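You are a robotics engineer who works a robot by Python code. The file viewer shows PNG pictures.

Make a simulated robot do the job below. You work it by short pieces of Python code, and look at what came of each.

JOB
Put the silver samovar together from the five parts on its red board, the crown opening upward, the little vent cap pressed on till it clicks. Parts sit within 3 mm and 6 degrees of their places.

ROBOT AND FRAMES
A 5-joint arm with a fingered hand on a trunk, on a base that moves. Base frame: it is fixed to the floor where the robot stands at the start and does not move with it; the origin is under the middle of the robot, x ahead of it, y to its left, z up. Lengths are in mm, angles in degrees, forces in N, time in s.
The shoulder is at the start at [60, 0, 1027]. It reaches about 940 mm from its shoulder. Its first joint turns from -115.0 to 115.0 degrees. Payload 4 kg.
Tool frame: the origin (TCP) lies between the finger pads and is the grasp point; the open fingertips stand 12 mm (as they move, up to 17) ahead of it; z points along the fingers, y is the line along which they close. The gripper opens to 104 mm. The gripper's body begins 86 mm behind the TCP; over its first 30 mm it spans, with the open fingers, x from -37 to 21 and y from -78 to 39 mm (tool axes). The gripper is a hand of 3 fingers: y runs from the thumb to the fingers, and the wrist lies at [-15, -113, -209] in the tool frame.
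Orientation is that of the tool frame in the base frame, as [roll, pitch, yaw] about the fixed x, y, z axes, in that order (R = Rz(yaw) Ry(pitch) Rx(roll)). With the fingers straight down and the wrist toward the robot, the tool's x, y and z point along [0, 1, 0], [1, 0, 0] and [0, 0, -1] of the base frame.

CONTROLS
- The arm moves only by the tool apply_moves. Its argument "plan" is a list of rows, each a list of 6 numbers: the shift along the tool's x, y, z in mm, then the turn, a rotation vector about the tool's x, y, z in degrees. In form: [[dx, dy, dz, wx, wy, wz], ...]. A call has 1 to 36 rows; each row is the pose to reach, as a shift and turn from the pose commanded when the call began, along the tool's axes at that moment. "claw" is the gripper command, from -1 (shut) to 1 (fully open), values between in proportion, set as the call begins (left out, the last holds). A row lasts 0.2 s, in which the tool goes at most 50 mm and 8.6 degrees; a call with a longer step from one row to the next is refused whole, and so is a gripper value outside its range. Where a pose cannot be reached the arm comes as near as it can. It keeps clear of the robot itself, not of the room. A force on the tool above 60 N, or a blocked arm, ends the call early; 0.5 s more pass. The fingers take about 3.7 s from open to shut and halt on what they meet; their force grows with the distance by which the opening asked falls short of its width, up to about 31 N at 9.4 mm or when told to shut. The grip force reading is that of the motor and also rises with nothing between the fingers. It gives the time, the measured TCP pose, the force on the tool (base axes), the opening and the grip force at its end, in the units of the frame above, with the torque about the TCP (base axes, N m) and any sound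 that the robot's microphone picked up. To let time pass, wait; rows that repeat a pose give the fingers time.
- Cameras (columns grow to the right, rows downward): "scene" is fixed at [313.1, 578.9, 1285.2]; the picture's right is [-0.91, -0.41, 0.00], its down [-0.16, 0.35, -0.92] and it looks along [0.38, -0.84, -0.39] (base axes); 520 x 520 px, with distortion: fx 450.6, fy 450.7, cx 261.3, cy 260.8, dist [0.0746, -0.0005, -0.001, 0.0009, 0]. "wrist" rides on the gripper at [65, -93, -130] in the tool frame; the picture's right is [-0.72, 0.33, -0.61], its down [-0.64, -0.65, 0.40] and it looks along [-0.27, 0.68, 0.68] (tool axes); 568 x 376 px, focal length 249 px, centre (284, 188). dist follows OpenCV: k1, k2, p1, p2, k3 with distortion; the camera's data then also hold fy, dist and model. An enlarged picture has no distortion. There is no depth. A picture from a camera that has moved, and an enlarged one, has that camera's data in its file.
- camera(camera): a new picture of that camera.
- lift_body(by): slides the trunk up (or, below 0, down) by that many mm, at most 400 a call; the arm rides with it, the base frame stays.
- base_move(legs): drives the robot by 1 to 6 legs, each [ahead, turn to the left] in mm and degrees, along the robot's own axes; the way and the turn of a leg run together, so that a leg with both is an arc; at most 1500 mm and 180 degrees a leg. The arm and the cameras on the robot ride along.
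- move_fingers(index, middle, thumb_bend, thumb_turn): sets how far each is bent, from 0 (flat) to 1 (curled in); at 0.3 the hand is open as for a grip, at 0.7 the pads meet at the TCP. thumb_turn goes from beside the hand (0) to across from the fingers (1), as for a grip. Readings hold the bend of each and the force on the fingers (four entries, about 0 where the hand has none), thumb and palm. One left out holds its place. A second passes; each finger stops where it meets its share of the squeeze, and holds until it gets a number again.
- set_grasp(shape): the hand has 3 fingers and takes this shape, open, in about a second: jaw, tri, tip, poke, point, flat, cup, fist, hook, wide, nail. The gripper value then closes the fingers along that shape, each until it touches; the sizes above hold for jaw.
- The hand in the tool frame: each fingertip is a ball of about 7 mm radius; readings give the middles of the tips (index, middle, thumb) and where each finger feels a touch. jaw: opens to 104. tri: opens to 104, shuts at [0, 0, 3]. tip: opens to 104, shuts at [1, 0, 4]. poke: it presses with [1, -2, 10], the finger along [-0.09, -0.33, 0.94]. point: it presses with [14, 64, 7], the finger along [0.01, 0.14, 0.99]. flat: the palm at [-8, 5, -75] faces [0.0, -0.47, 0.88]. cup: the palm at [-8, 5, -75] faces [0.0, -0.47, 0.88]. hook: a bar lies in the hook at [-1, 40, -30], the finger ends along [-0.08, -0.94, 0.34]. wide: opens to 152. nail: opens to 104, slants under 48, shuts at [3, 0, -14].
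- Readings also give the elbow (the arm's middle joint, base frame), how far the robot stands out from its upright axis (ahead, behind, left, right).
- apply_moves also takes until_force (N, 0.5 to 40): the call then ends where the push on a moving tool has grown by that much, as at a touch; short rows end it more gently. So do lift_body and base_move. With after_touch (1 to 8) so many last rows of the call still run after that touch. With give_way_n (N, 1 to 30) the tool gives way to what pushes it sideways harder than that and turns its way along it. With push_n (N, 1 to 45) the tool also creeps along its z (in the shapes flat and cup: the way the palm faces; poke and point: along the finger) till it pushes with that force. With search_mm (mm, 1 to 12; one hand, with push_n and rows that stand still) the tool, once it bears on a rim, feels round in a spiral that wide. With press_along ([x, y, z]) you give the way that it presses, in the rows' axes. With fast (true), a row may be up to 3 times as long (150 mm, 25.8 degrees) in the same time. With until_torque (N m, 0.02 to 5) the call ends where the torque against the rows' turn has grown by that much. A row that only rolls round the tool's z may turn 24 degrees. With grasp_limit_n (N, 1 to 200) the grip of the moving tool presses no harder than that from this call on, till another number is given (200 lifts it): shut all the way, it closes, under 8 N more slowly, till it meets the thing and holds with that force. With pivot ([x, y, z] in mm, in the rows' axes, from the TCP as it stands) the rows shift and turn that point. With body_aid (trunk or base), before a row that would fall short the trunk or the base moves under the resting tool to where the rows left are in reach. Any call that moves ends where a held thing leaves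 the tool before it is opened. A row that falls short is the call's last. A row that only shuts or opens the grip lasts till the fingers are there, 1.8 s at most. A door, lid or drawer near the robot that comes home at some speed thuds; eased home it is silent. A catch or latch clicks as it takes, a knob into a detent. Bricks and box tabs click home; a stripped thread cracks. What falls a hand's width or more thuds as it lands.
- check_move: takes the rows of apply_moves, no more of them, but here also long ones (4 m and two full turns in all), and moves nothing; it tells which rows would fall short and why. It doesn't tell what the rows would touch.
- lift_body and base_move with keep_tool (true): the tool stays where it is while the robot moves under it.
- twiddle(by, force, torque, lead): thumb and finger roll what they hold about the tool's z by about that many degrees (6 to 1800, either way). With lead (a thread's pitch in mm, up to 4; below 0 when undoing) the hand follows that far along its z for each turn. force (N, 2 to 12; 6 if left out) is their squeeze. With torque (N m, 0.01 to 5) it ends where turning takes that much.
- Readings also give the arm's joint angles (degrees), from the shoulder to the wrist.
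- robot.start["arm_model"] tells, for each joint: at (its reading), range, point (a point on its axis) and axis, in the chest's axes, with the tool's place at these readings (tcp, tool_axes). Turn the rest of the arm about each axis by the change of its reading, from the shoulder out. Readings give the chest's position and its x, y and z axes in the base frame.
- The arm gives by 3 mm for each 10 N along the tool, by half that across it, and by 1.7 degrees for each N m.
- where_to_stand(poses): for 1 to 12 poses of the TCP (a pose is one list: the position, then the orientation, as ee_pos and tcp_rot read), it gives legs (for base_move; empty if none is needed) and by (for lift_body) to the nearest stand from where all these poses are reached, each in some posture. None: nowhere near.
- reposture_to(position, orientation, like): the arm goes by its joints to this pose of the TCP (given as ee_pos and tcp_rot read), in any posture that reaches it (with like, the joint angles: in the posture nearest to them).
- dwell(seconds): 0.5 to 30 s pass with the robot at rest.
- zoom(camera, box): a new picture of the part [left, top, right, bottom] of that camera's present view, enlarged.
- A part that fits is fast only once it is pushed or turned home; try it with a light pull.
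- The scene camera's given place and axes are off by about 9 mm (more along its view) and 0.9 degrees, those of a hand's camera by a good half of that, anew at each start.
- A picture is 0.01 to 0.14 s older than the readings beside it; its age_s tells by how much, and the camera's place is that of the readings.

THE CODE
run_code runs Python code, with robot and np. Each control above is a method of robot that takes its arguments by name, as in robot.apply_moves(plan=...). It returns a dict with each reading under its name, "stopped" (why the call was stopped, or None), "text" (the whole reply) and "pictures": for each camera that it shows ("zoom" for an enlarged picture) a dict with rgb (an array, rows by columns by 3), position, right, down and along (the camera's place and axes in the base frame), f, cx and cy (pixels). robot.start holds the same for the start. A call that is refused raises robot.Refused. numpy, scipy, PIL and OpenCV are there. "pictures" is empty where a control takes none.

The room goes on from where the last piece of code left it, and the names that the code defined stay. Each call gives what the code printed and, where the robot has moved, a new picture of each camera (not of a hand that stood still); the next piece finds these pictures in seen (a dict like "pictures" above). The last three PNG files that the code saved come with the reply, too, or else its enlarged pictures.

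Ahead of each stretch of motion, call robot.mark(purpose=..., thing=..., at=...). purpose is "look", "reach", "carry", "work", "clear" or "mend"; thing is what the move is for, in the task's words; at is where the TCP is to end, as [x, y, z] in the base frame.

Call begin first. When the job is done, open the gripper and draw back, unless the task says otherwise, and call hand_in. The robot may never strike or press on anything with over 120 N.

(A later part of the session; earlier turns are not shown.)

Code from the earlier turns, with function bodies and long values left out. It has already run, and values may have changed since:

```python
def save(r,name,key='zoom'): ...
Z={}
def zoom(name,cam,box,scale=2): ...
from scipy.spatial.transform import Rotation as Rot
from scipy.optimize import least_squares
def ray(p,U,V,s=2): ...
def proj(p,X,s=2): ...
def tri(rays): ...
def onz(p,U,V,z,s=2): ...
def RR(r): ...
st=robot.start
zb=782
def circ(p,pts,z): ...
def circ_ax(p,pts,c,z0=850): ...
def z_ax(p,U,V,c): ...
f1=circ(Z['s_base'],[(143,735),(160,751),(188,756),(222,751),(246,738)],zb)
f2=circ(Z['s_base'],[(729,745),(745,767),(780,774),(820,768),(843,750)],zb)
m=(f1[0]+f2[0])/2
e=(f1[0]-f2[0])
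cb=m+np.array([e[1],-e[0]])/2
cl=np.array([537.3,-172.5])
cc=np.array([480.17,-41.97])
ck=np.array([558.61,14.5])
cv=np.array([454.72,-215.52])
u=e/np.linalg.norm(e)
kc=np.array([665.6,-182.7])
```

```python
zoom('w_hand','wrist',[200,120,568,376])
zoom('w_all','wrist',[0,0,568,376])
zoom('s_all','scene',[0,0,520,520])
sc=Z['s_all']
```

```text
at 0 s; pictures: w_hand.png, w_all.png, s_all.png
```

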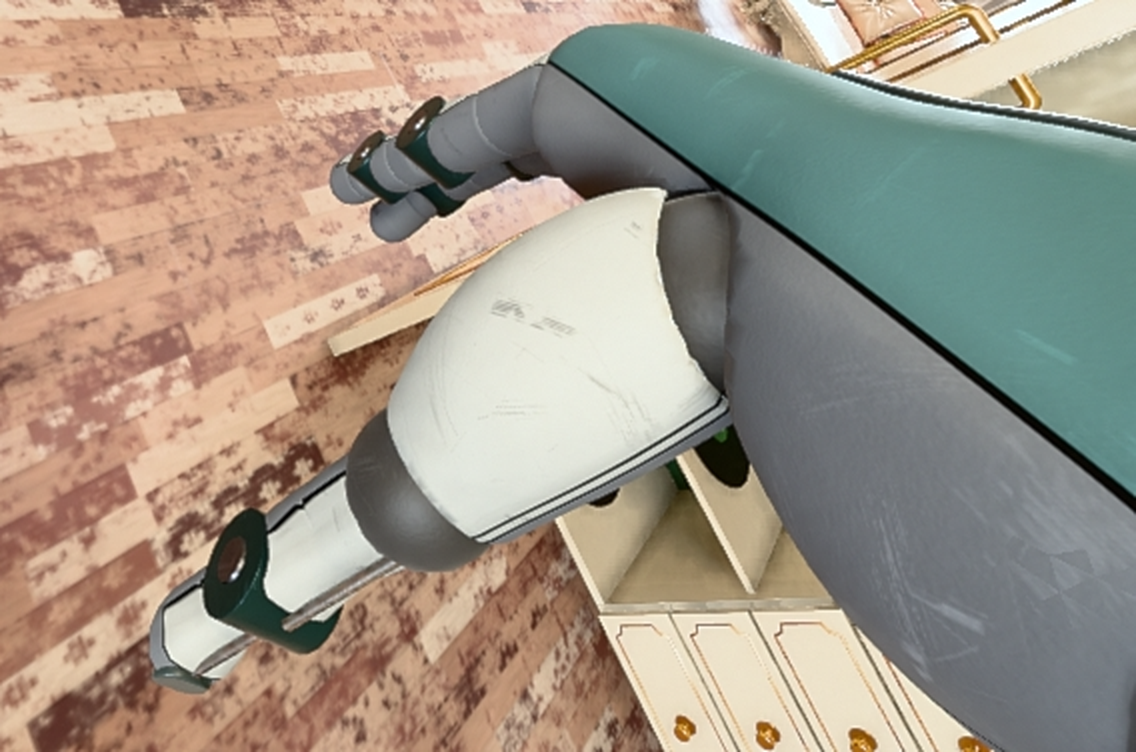

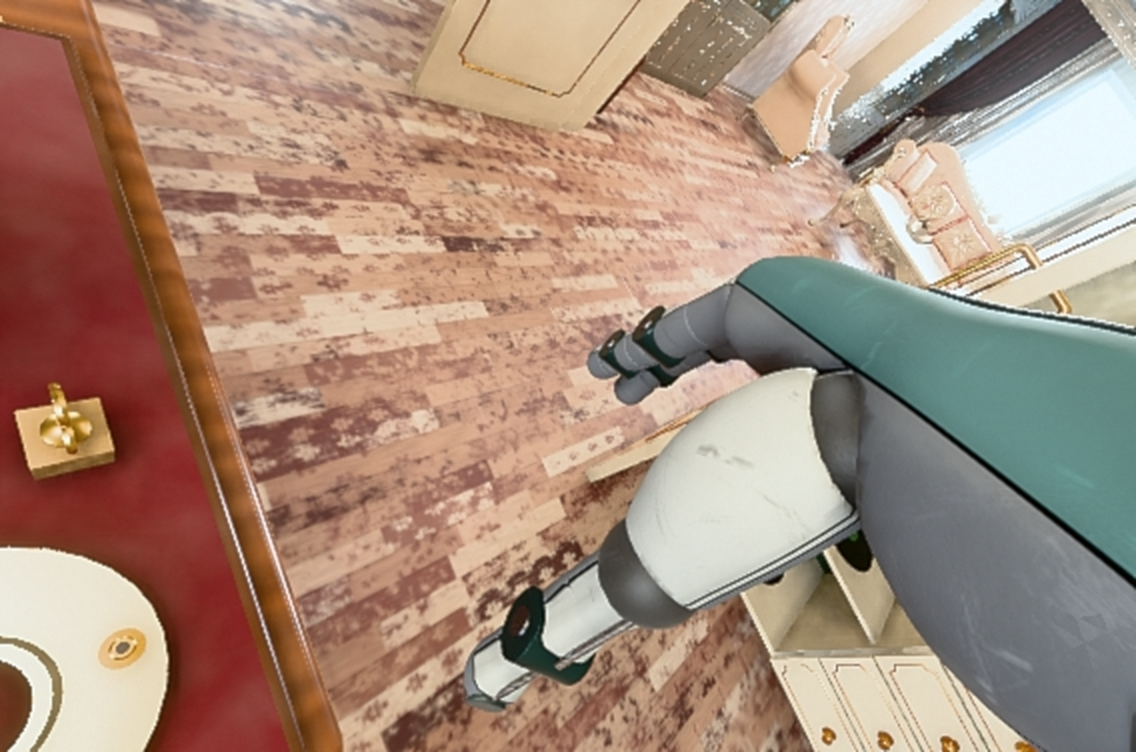

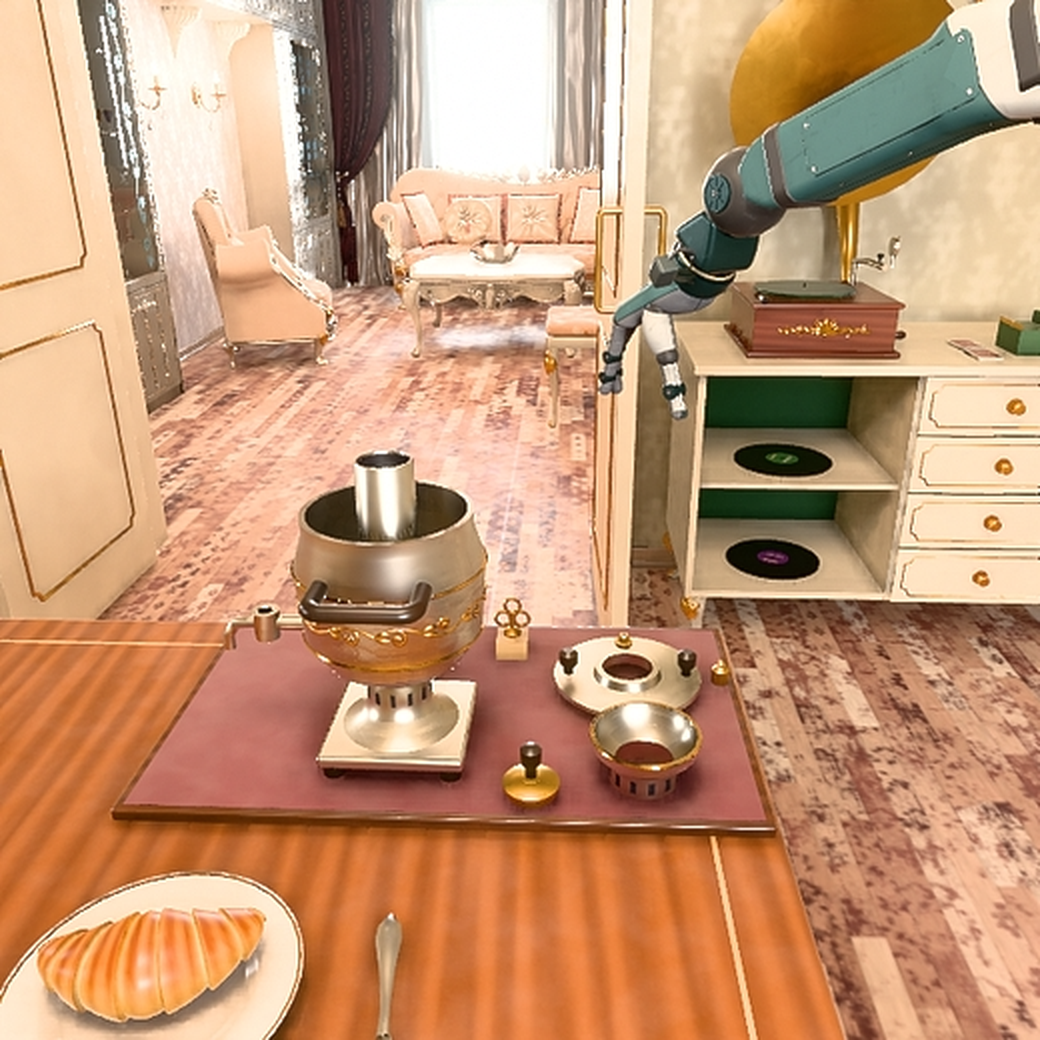

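```python
U_=np.array([np.cos(np.radians(22)),np.sin(np.radians(22))]);V_=np.array([-U_[1],U_[0]])
def uv(X): d=np.array(X[:2])-cb; return np.array([d@U_,d@V_])
for nm,p,q,z in [('door2 tip',Z['w_hand'],(331,348),10),('door1 a',Z['w_all'],(413,92),10),('door1 b',Z['w_all'],(580,130),10),('sideboard leg',Z['s_all'],(690,625),0),('table edge',Z['s_all'],(845,1035),770),('table edge',Z['s_all'],(780,830),770),('table side',Z['w_all'],(100,0),770),('table side',Z['w_all'],(340,740),770)]:
    X=onz(p,*q,z);print(nm,X,uv(X))
print('robot',uv([0,0]))
# bundle adjustment
POSE={}   # picture name -> (ee_pos,R) for wrist pictures
R0=RR(st);P0=np.array(st['ee_pos'])
wp=st['pictures']['wrist']
print('cam in tool',R0.T@(wp['position']-P0),R0.T@wp['right'],R0.T@wp['down'],R0.T@wp['along'])
def fixcam(p,d):
    M=np.c_[p['right'],p['down'],p['along']]
    u_,_,vt=np.linalg.svd(M);M=u_@vt
    M2=M@Rot.from_rotvec(np.radians(d[3:])).as_matrix()
    q=dict(p);q['position']=np.array(p['position'])+M@d[:3];q['right'],q['down'],q['along']=M2.T
    return q
CAL={'s':np.zeros(6),'w':np.zeros(6)}
def C(name): return fixcam(Z[name],CAL[name[0]])
OBS=[] # (pic,U,V,point,sigma px)
KNOWN={}
def ob(pt,*a,s=1.5):
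    for i in range(0,len(a),3): OBS.append((a[i],a[i+1],a[i+2],pt,s))
ob('vent0','s_lid',426,275,'w_lid',414,400)
for i,(s,w) in enumerate([((347,672),(90,307)),((634,677),(179,651)),((645,534),(682,538)),((367,530),(591,226))]):
    ob('blk%d'%i,'s_key',*s,'w_key',*w,s=3)
ob('blkb1','s_key',633,830,'w_key',209,714,s=3)
ob('h_thumbscrew','s_hand',586,765,'w_hand',231,560,s=3)
ob('h_ipip','s_hand',212,557,'w_hand',417,122,s=3)
ob('h_idip','s_hand',189,677,'w_hand',365,152,s=3)
ob('h_mcp','s_hand',582,560,'w_hand',428,488,s=8)
ob('tip0','s_hand',203,745,'w_hand',356,180,s=4)
ob('tip1','s_hand',278,740,'w_hand',393,219,s=4)
ob('tip2','s_hand',646,892,'w_hand',192,652,s=5)
for i,t in enumerate(st['fingertips']): KNOWN['tip%d'%i]=(P0+R0@np.array(t),1.0)
PT={}
def BA(extra=None,verbose=True):
    names=sorted({o[3] for o in OBS})
    for n in names:
        if n not in PT:
            rs=[ray(C(o[0]),o[1],o[2]) for o in OBS if o[3]==n]
            PT[n]=KNOWN[n][0] if n in KNOWN else (tri(rs)[0] if len(rs)>1 else rs[0][0]+rs[0][1]*(775-rs[0][0][2])/rs[0][1][2])
    x0=np.r_[CAL['s'],CAL['w'],np.concatenate([PT[n] for n in names])]
    pics=sorted({o[0] for o in OBS})
    def f(x):
        cal={'s':x[:6],'w':x[6:12]};P={n:x[12+3*i:15+3*i] for i,n in enumerate(names)}
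        cs={k:fixcam(Z[k],cal[k[0]]) for k in pics}
        r=[(proj(cs[o[0]],P[o[3]])-o[1:3])/o[4] for o in OBS]
        r+=[(P[n]-KNOWN[n][0])/KNOWN[n][1] for n in KNOWN if n in P]
        r+=[x[:6]/[5,5,8,.6,.6,.6],x[6:12]/[3,3,4,.35,.35,.35]]
        if extra: r+=extra(P)
        return np.concatenate([np.atleast_1d(a) for a in r])
    s=least_squares(f,x0)
    CAL['s']=s.x[:6];CAL['w']=s.x[6:12]
    cov=np.linalg.pinv(s.jac.T@s.jac);sd=np.sqrt(np.diag(cov))
    for i,n in enumerate(names):
        PT[n]=s.x[12+3*i:15+3*i]
        if verbose: print(n,PT[n],sd[12+3*i:15+3*i])
    print('cal',CAL,'cost',s.cost,'n',len(s.fun)-len(x0))
    return s
s=BA()
for n in PT:
    if n[:2] in('h_','ti'): print(n,R0.T@(PT[n]-P0))
```

```text
door2 tip [  904.94 -1253.45    10.  ] [ -271.84 -1235.25]
door1 a [2289.67 -700.76   10.  ] [ 1219.1  -1241.53]
door1 b [ 2658.66 -1552.16    10.  ] [ 1242.28 -2169.17]
sideboard leg [  817.67 -1703.72     0.  ] [ -521.43 -1620.05]
table edge [295.72 129.87 770.  ] [-318.5   275.56]
table edge [364.16 -38.82 770.  ] [-318.23   93.52]
table side [1040.45 -122.9   770.  ] [ 277.32 -237.79]
table side [ 493.73 -336.31  770.  ] [-309.54 -230.85]
robot [-641.33  265.92]
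cam in tool [  64.57  -93.68 -131.79] [-0.72  0.33 -0.61] [-0.64 -0.65  0.41] [-0.27  0.69  0.68]
blk0 [ 680.4  -160.28  792.08] [1.76 1.94 2.31]
blk1 [ 650.76 -172.19  792.12] [1.65 1.89 2.25]
blk2 [ 662.71 -201.69  792.2 ] [1.64 1.82 2.25]
blk3 [ 692.26 -189.82  792.06] [1.76 1.87 2.31]
blkb1 [ 650.85 -172.18  772.21] [1.73 1.96 2.4 ]
h_idip [ 639.98 -350.09 1030.56] [1.25 2.24 1.24]
h_ipip [ 633.7  -342.88 1054.58] [1.27 2.26 1.2 ]
h_mcp [ 556.62 -308.01 1068.72] [1.2  3.06 2.01]
h_thumbscrew [ 550.85 -294.85 1037.61] [0.84 1.38 1.08]
tip0 [ 640.14 -359.24 1015.63] [0.77 0.9  0.77]
tip1 [ 631.13 -374.36 1014.05] [0.76 0.91 0.77]
tip2 [ 538.99 -298.26 1016.46] [0.77 0.88 0.8 ]
vent0 [ 563.75 -223.06  796.48] [1.45 1.76 2.14]
cal {'s': array([ 0.29,  2.48,  0.9 , -0.36, -0.32,  0.25]), 'w': array([-4.64, -2.41,  6.55, -0.1 , -0.19,  0.06])} cost 8.126080089201132 n 22
h_idip [ 13.77  53.   -12.26]
h_ipip [ 16.39  43.72 -36.24]
h_mcp [  2.15 -39.69 -50.34]
h_thumbscrew [  9.59 -51.79 -19.15]
tip0 [ 6.18 58.29  2.61]
tip1 [-11.4   59.31   4.07]
tip2 [ -0.02 -59.66   1.94]
at 0 s; pictures: none, as the robot has not moved
```

```python
def circ_ax(p,pts,c):
    z0=z_ax(p,*np.mean(pts,0),c)[0]
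    def f(x):
        return np.array([(np.linalg.norm(onz(p,*q,x[0])[:2]-c)-x[1])*(p['position'][2]-z0)/(p['position'][2]-x[0]) for q in pts])
    r0=np.mean([np.linalg.norm(onz(p,*q,z0)[:2]-c) for q in pts])
    s=least_squares(f,[z0,r0]);return s.x,round(float(np.std(s.fun)),2)
E={}
E['foot1']=('s_base',[(143,735),(160,751),(188,756),(222,751),(246,738)])
E['foot2']=('s_base',[(729,745),(745,767),(780,774),(820,768),(843,750)])
E['crownb']=('s_crown',[(262,735),(300,800),(400,857),(520,876),(640,852),(710,795)])
E['capb']=('s_cap',[(287,752),(330,815),(420,866),(525,882),(640,864),(730,812),(770,755)])
E['vcapb']=('s_lid',[(873,518),(885,533),(915,541),(945,536),(960,522)])
zb=PT['blkb1'][2]
G={k:circ(C(v[0]),v[1],zb) for k,v in E.items()}
for k in G: print(k,G[k])
e=G['foot1'][0]-G['foot2'][0];cb=(G['foot1'][0]+G['foot2'][0])/2+np.array([e[1],-e[0]])/2
print('axis',cb,np.degrees(np.arctan2(e[1],e[0])))
B=[onz(C('s_board_l'),161,873,zb),onz(C('s_board_r'),878,897,zb),onz(C('s_board_r'),648,87,zb)]
print([np.degrees(np.arctan2(*(B[i]-B[1])[1::-1])) for i in (0,2)])
cl=circ(C('w_lid'),[(160,69),(278,93),(378,134),(455,189),(514,259),(551,341),(566,432),(562,535),(535,645),(487,748)],zb+11)
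print('lid',cl)
for z in (809,811,813): print(z,onz(C('s_lid'),144,357,z),onz(C('s_lid'),750,364,z))
print(uv(cl[0]),uv([0,0]))
def sim(legs,x=0,y=0,h=0):
    for a,t in legs:
        tr=np.radians(t);L=a*np.sinc(tr/2/np.pi);x+=L*np.cos(np.radians(h)+tr/2);y+=L*np.sin(np.radians(h)+tr/2);h+=t
    return x,y,h
for legs in ([[0,-95],[325,27]],[[0,-94],[330,30]]):
    x,y,h=sim(legs);sh=np.array([x,y])+60*np.array([np.cos(np.radians(h)),np.sin(np.radians(h))]);print(legs,x,y,h,uv([x,y]),uv(sh))
def Rdown(az,pitch=0):
    a=np.radians(az);y=np.array([np.cos(a),np.sin(a),0]);z=np.array([0,0,-1.]);x=np.cross(y,z)
    return np.c_[x,y,z]@Rot.from_rotvec([np.radians(pitch),0,0]).as_matrix()
def azim(P,sh):
    d=np.array(P[:2])-sh[:2];return np.degrees(np.arctan2(d[1],d[0])-np.arcsin(15.3/np.linalg.norm(d)))
print(azim(P0,np.array([60.2,0.3])))
for nm,P in [('knob',[596,-149,802]),('place',[752,25,1085]),('vcap',[459,-214,781]),('crown',[484,-42,810]),('cap',[563,15,810])]:
    az=azim(P,sh);r=np.linalg.norm(P[:2]-sh)
    print(nm,az,az-h,r,[round(np.hypot(r-185,P[2]+246-1026-t)) for t in (0,120,170)])
```

```text
foot1 (array([728.67,  58.81]), np.float64(10.057648294351486), np.float64(0.057326182235483))
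foot2 (array([635.8 ,  22.82]), np.float64(10.117768796570237), np.float64(0.17920256426402634))
crownb (array([484.47, -40.73]), np.float64(28.983166091170993), np.float64(0.10523521179106189))
capb (array([563.47,  15.67]), np.float64(20.18917032502991), np.float64(0.0487781623860303))
vcapb (array([ 459.05, -212.66]), np.float64(8.421362770684565), np.float64(0.271161431613087))
axis [700.23  -5.62] 21.182704162312707
[np.float64(21.784861069089573), np.float64(-68.29546852372539)]
lid (array([ 542.31, -171.54]), np.float64(72.03196454728945), np.float64(0.10866611997010579))
809 [ 596.83 -150.99  809.  ] [ 489.66 -195.35  809.  ]
811 [ 595.63 -147.91  811.  ] [ 488.91 -192.08  811.  ]
813 [ 594.43 -144.83  813.  ] [ 488.17 -188.81  813.  ]
[-208.58  -94.68] [-647.14  267.52]
[[0, -95], [325, 27]] 47.59480645373306 -318.4642861144058 -68 [-722.31  -45.59] [-722.31 -105.59]
[[0, -94], [330, 30]] 62.25014806379691 -320.249249216353 -64 [-709.39  -52.73] [-705.2  -112.59]
-33.55667872830289
knob 22.3497372586632 86.3497372586632 555.1645542643495 [371, 383, 399]
place 29.901825452412595 93.9018254524126 774.2770089972678 [664, 618, 605]
vcap 21.210481786874055 85.21048178687406 403.59391543352973 [219, 249, 276]
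crown 38.33268199890077 102.33268199890077 516.4496863949579 [333, 343, 360]
cap 37.93242483132678 101.93242483132678 613.6441659456729 [430, 438, 451]
at 0 s; pictures: none, as the robot has not moved
```

```python
LAST={'r':st}
def show(r):
    LAST['r']=r
    print(r['text'])
    return r
robot.mark(purpose='reach',thing='samovar lid',at=[596,-149,802])
r=show(robot.base_move(legs=[[0,-97],[328,29]],keep_tool=True))
```

```text
t: 2.5
ee_pos: [588.0, -332.2, 1018.0]
tcp_rot: [180.0, -0.7, 56.3]
force: [-0.7, -0.1, -0.3]
wrist_torque: [0.02, -0.01, 0.01]
opening: 103.6
grasp_force: 0.1
shape: jaw
bend: [0.3, 0.3, 0.3, 0.97]
finger forces: [0.1, 0.0, 0.0, 0.0, 0.0, 0.0]
fingertips: [[6.3, 57.8, 3.3], [-11.5, 59.4, 3.8], [0.4, -59.0, 2.1]]
joint angles: [21.5, 22.0, 0.0, 90.2, 0.0, 30.7, 1.2]
elbow: [194.2, -100.1, 1325.3]
trunk travel left (down, up): [-540.0, 450.0]
robot x, y, heading: [-2.5, -2.0, -11.1]
stands out: [710.0, 286.0, 326.0, 326.0]
chest position: [0.3, 0.4, 1025.5]
chest axes: [[0.981, -0.1941, -0.0001], [0.1941, 0.981, -0.0001], [0.0001, 0.0001, 1.0]]
cut short: leg 1
at 3 s; pictures: scene, wrist
```

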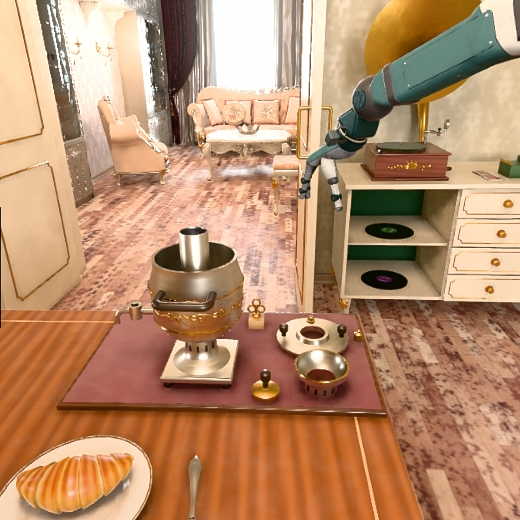

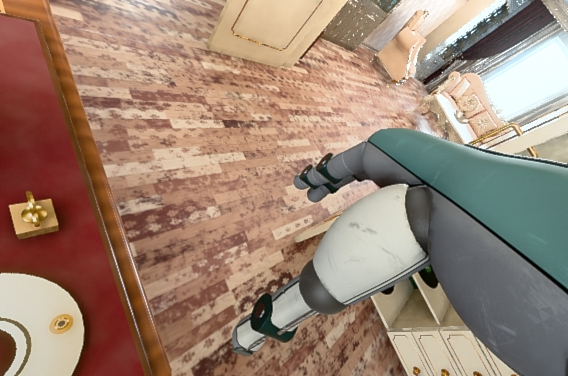

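```python
def shoulder(r=None):
    r=r or LAST['r']
    return np.array(r['chest position'])+60*np.array(r['chest axes'][0])
def rows_from(poses,P,R):
    return [[float(v) for v in np.r_[R.T@(p-P),np.degrees(Rot.from_matrix(R.T@Q).as_rotvec())]] for p,Q in poses]
def cur():
    r=LAST['r'];return np.array(r['ee_pos'],float),RR(r)
def pitch_of(R): return np.degrees(np.arcsin(-R[2,1]))
def path(wps,step=40,pitch=0,rnd=40,polar=False):
    """flowing path through way points, fingers down, yaw as the 5-joint arm needs"""
    P,R=cur();sh=shoulder();W=[P]+[np.array(w,float) for w in wps]
    if polar:
        a=[np.arctan2(*(w-sh)[1::-1]) for w in W];rr=[np.linalg.norm((w-sh)[:2]) for w in W];r0=np.mean(rr)
        W=[np.array([a_*r0,r_,w[2]]) for a_,r_,w in zip(np.unwrap(a),rr,W)]
    D=[W[0]]
    for i in range(1,len(W)-1):
        a_,b_,c_=W[i-1:i+2];k1=min(rnd,np.linalg.norm(b_-a_)/2);k2=min(rnd,np.linalg.norm(c_-b_)/2)
        p0=b_+(a_-b_)/np.linalg.norm(a_-b_)*k1;p2=b_+(c_-b_)/np.linalg.norm(c_-b_)*k2
        D+=[(1-t)**2*p0+2*t*(1-t)*b_+t*t*p2 for t in np.linspace(0,1,12)]
    D=np.array(D+[W[-1]]);S=np.r_[0,np.cumsum(np.linalg.norm(np.diff(D,axis=0),axis=1)+1e-9)]
    n=1
    while True:
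        w=np.minimum(1,np.minimum(np.arange(n)+0.6,np.arange(n)[::-1]+0.6)/2.6)
        if w.sum()*step>=S[-1]: break
        n+=1
    s_=np.cumsum(w)/w.sum();p0=pitch_of(R);out=[]
    for t in s_:
        q=np.array([np.interp(t*S[-1],S,D[:,j]) for j in range(3)])
        if polar: q=np.array([sh[0]+q[1]*np.cos(q[0]/r0),sh[1]+q[1]*np.sin(q[0]/r0),q[2]])
        out.append((q,Rdown(azim(q,sh),p0+(pitch-p0)*t)))
    return rows_from(out,P,R)
KEYS=['t','ee_pos','tcp_rot','force','wrist_torque','opening','grasp_force','finger forces','fingertips','joint angles']
SKIP=('shape','bend','elbow','trunk','robot x','stands','chest')
def brief(r):
    LAST['r']=r
    print(' | '.join(l for l in r['text'].split('\n') if not l.startswith(SKIP)),'| stopped:',r['stopped'])
    return r
def go(wps,step=40,pitch=0,rnd=40,polar=False,**k):
    return brief(robot.apply_moves(plan=path(wps,step,pitch,rnd,polar),**k))
def claw(mm): return float(mm/104*2-1)
sh=shoulder();T=[sh[0]+440*np.cos(np.radians(6)),sh[1]+440*np.sin(np.radians(6)),1018]
pl=path([T],polar=True,step=42);print(len(pl),robot.check_move(plan=pl)['text'])
r=go([T],polar=True,step=42,claw=claw(36))
zoom('w1_all','wrist',[0,0,568,376])
sp=proj(C('s_all'),cur()[0],1);print(sp)
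zoom('s1_hand','scene',[int(sp[0]-35),int(sp[1]-50),int(sp[0]+35),int(sp[1]+20)])
S1=r
```

```text
12 every row is in reach
fingertips at the last pose, as now bent (base frame): [[554.0, 45.0, 1016.0], [556.0, 28.0, 1015.0], [437.0, 31.0, 1017.0]]
t: 5.6 | ee_pos: [495.3, 35.6, 1018.2] | tcp_rot: [179.8, 0.0, 94.2] | force: [0.0, -0.5, -0.2] | wrist_torque: [0.0, 0.01, -0.01] | opening: 35.2 | grasp_force: 0.1 | finger forces: [0.1, 0.1, 0.1, 0.0, 0.1, 0.0] | fingertips: [[6.8, 25.6, 3.9], [-10.9, 25.1, 3.9], [1.0, -25.7, 3.7]] | joint angles: [-15.4, -6.6, 0.0, 125.9, 0.0, 23.5, 0.0] | joints allow a turn about the tool's z of: [0.0, 0.0] | stopped: None
[304.86 273.46]
at 6 s; pictures: scene, wrist, w1_all.png, s1_hand.png
```

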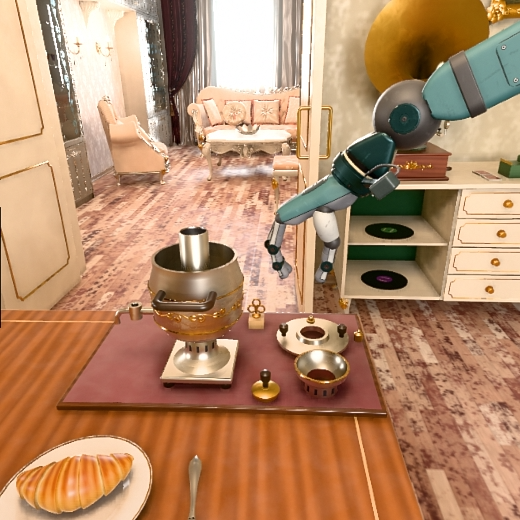

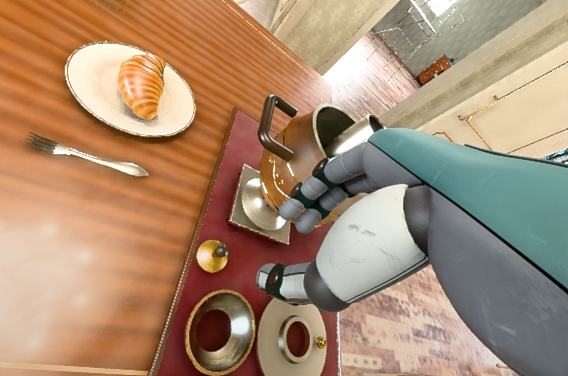

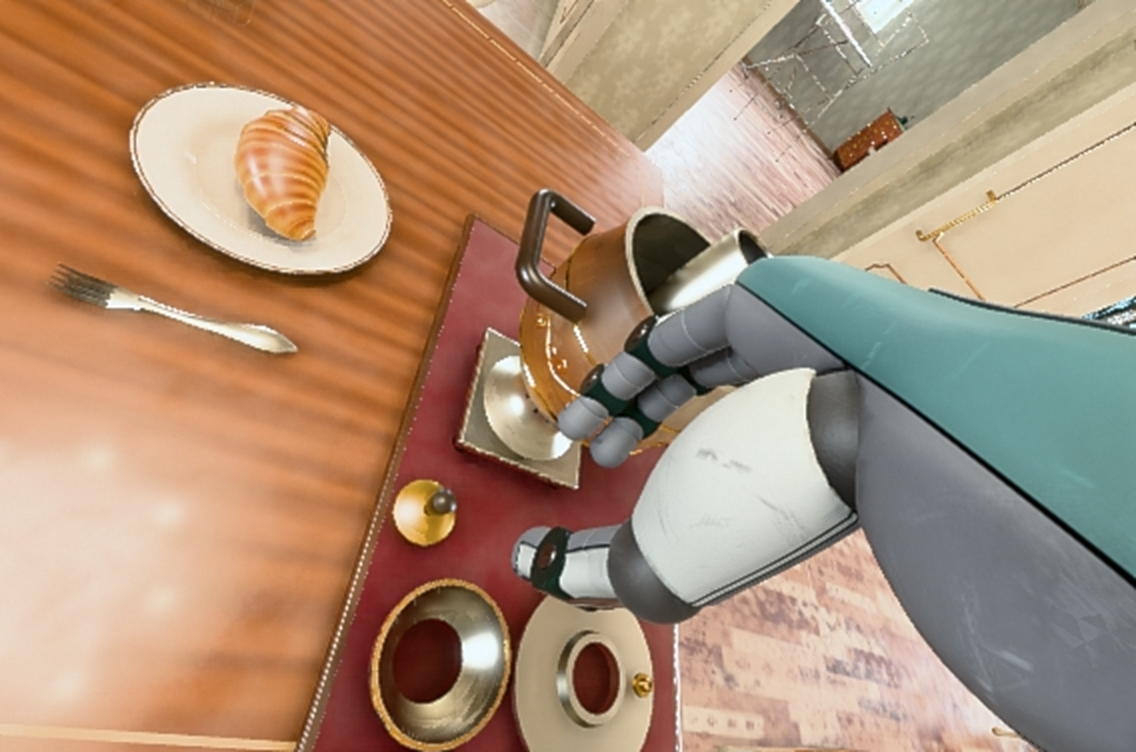

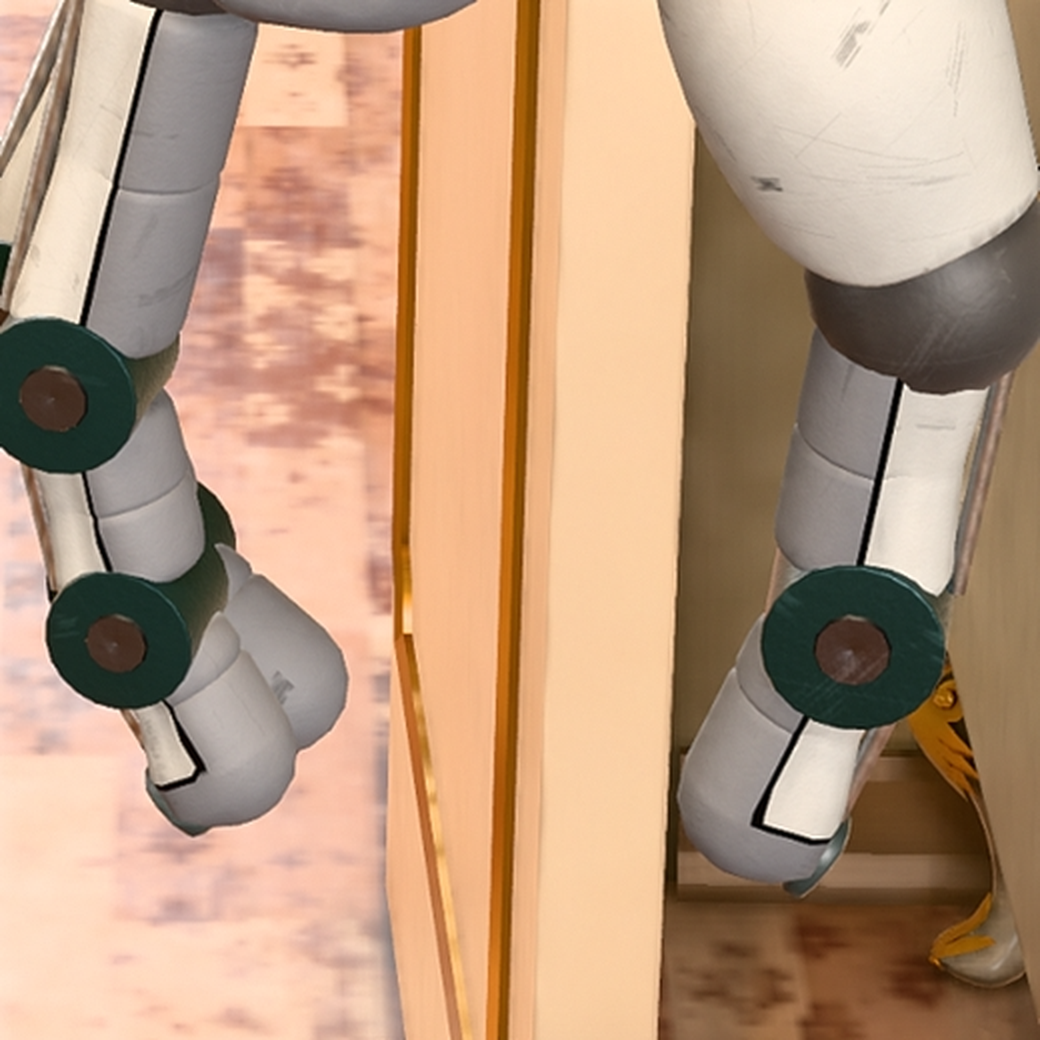

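```python
zoom('w1_parts','wrist',[170,266,336,376])
zoom('w1_cap','wrist',[180,195,310,281])
zoom('w1_body','wrist',[225,85,395,197])
zoom('w1_hand','wrist',[230,150,440,310]);
import os
os.remove('w1_hand.png')
```

```text
at 6 s; pictures: w1_parts.png, w1_cap.png, w1_body.png
```

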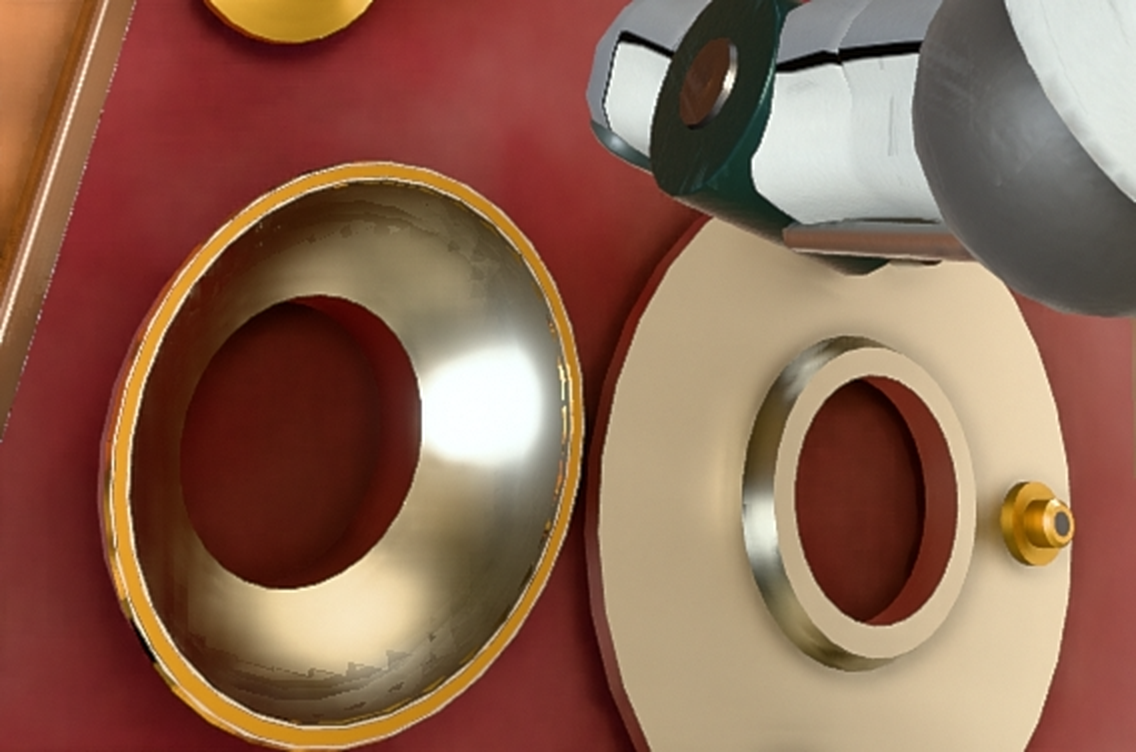

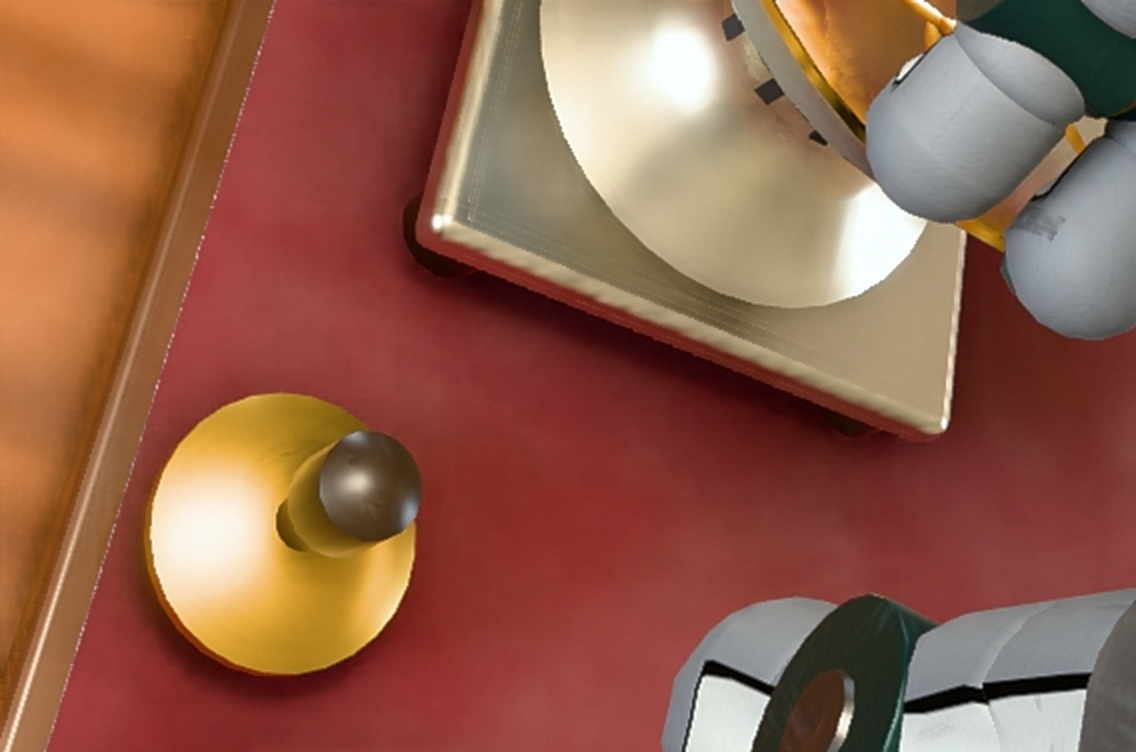

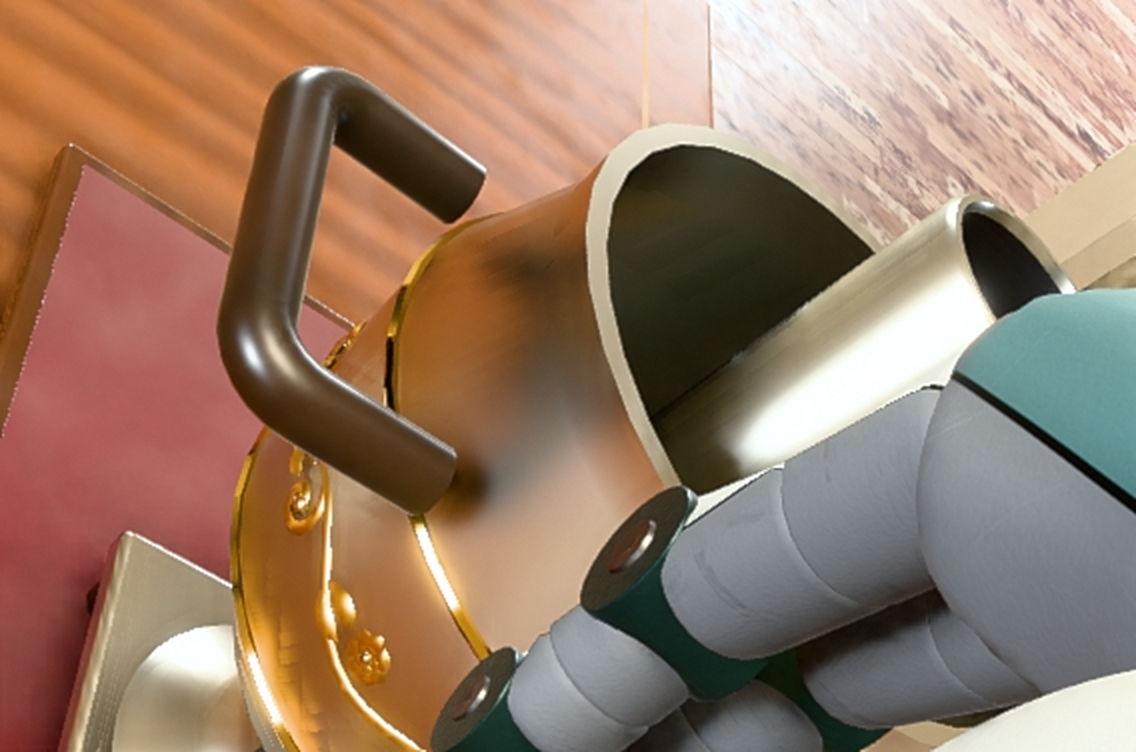

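```python
zoom('w1_hand','wrist',[200,150,440,310])
zoom('s_knob','scene',[272,310,322,360])
zoom('s_vcap','scene',[330,315,370,355])
```

```text
at 6 s; pictures: w1_hand.png, s_knob.png, s_vcap.png
```

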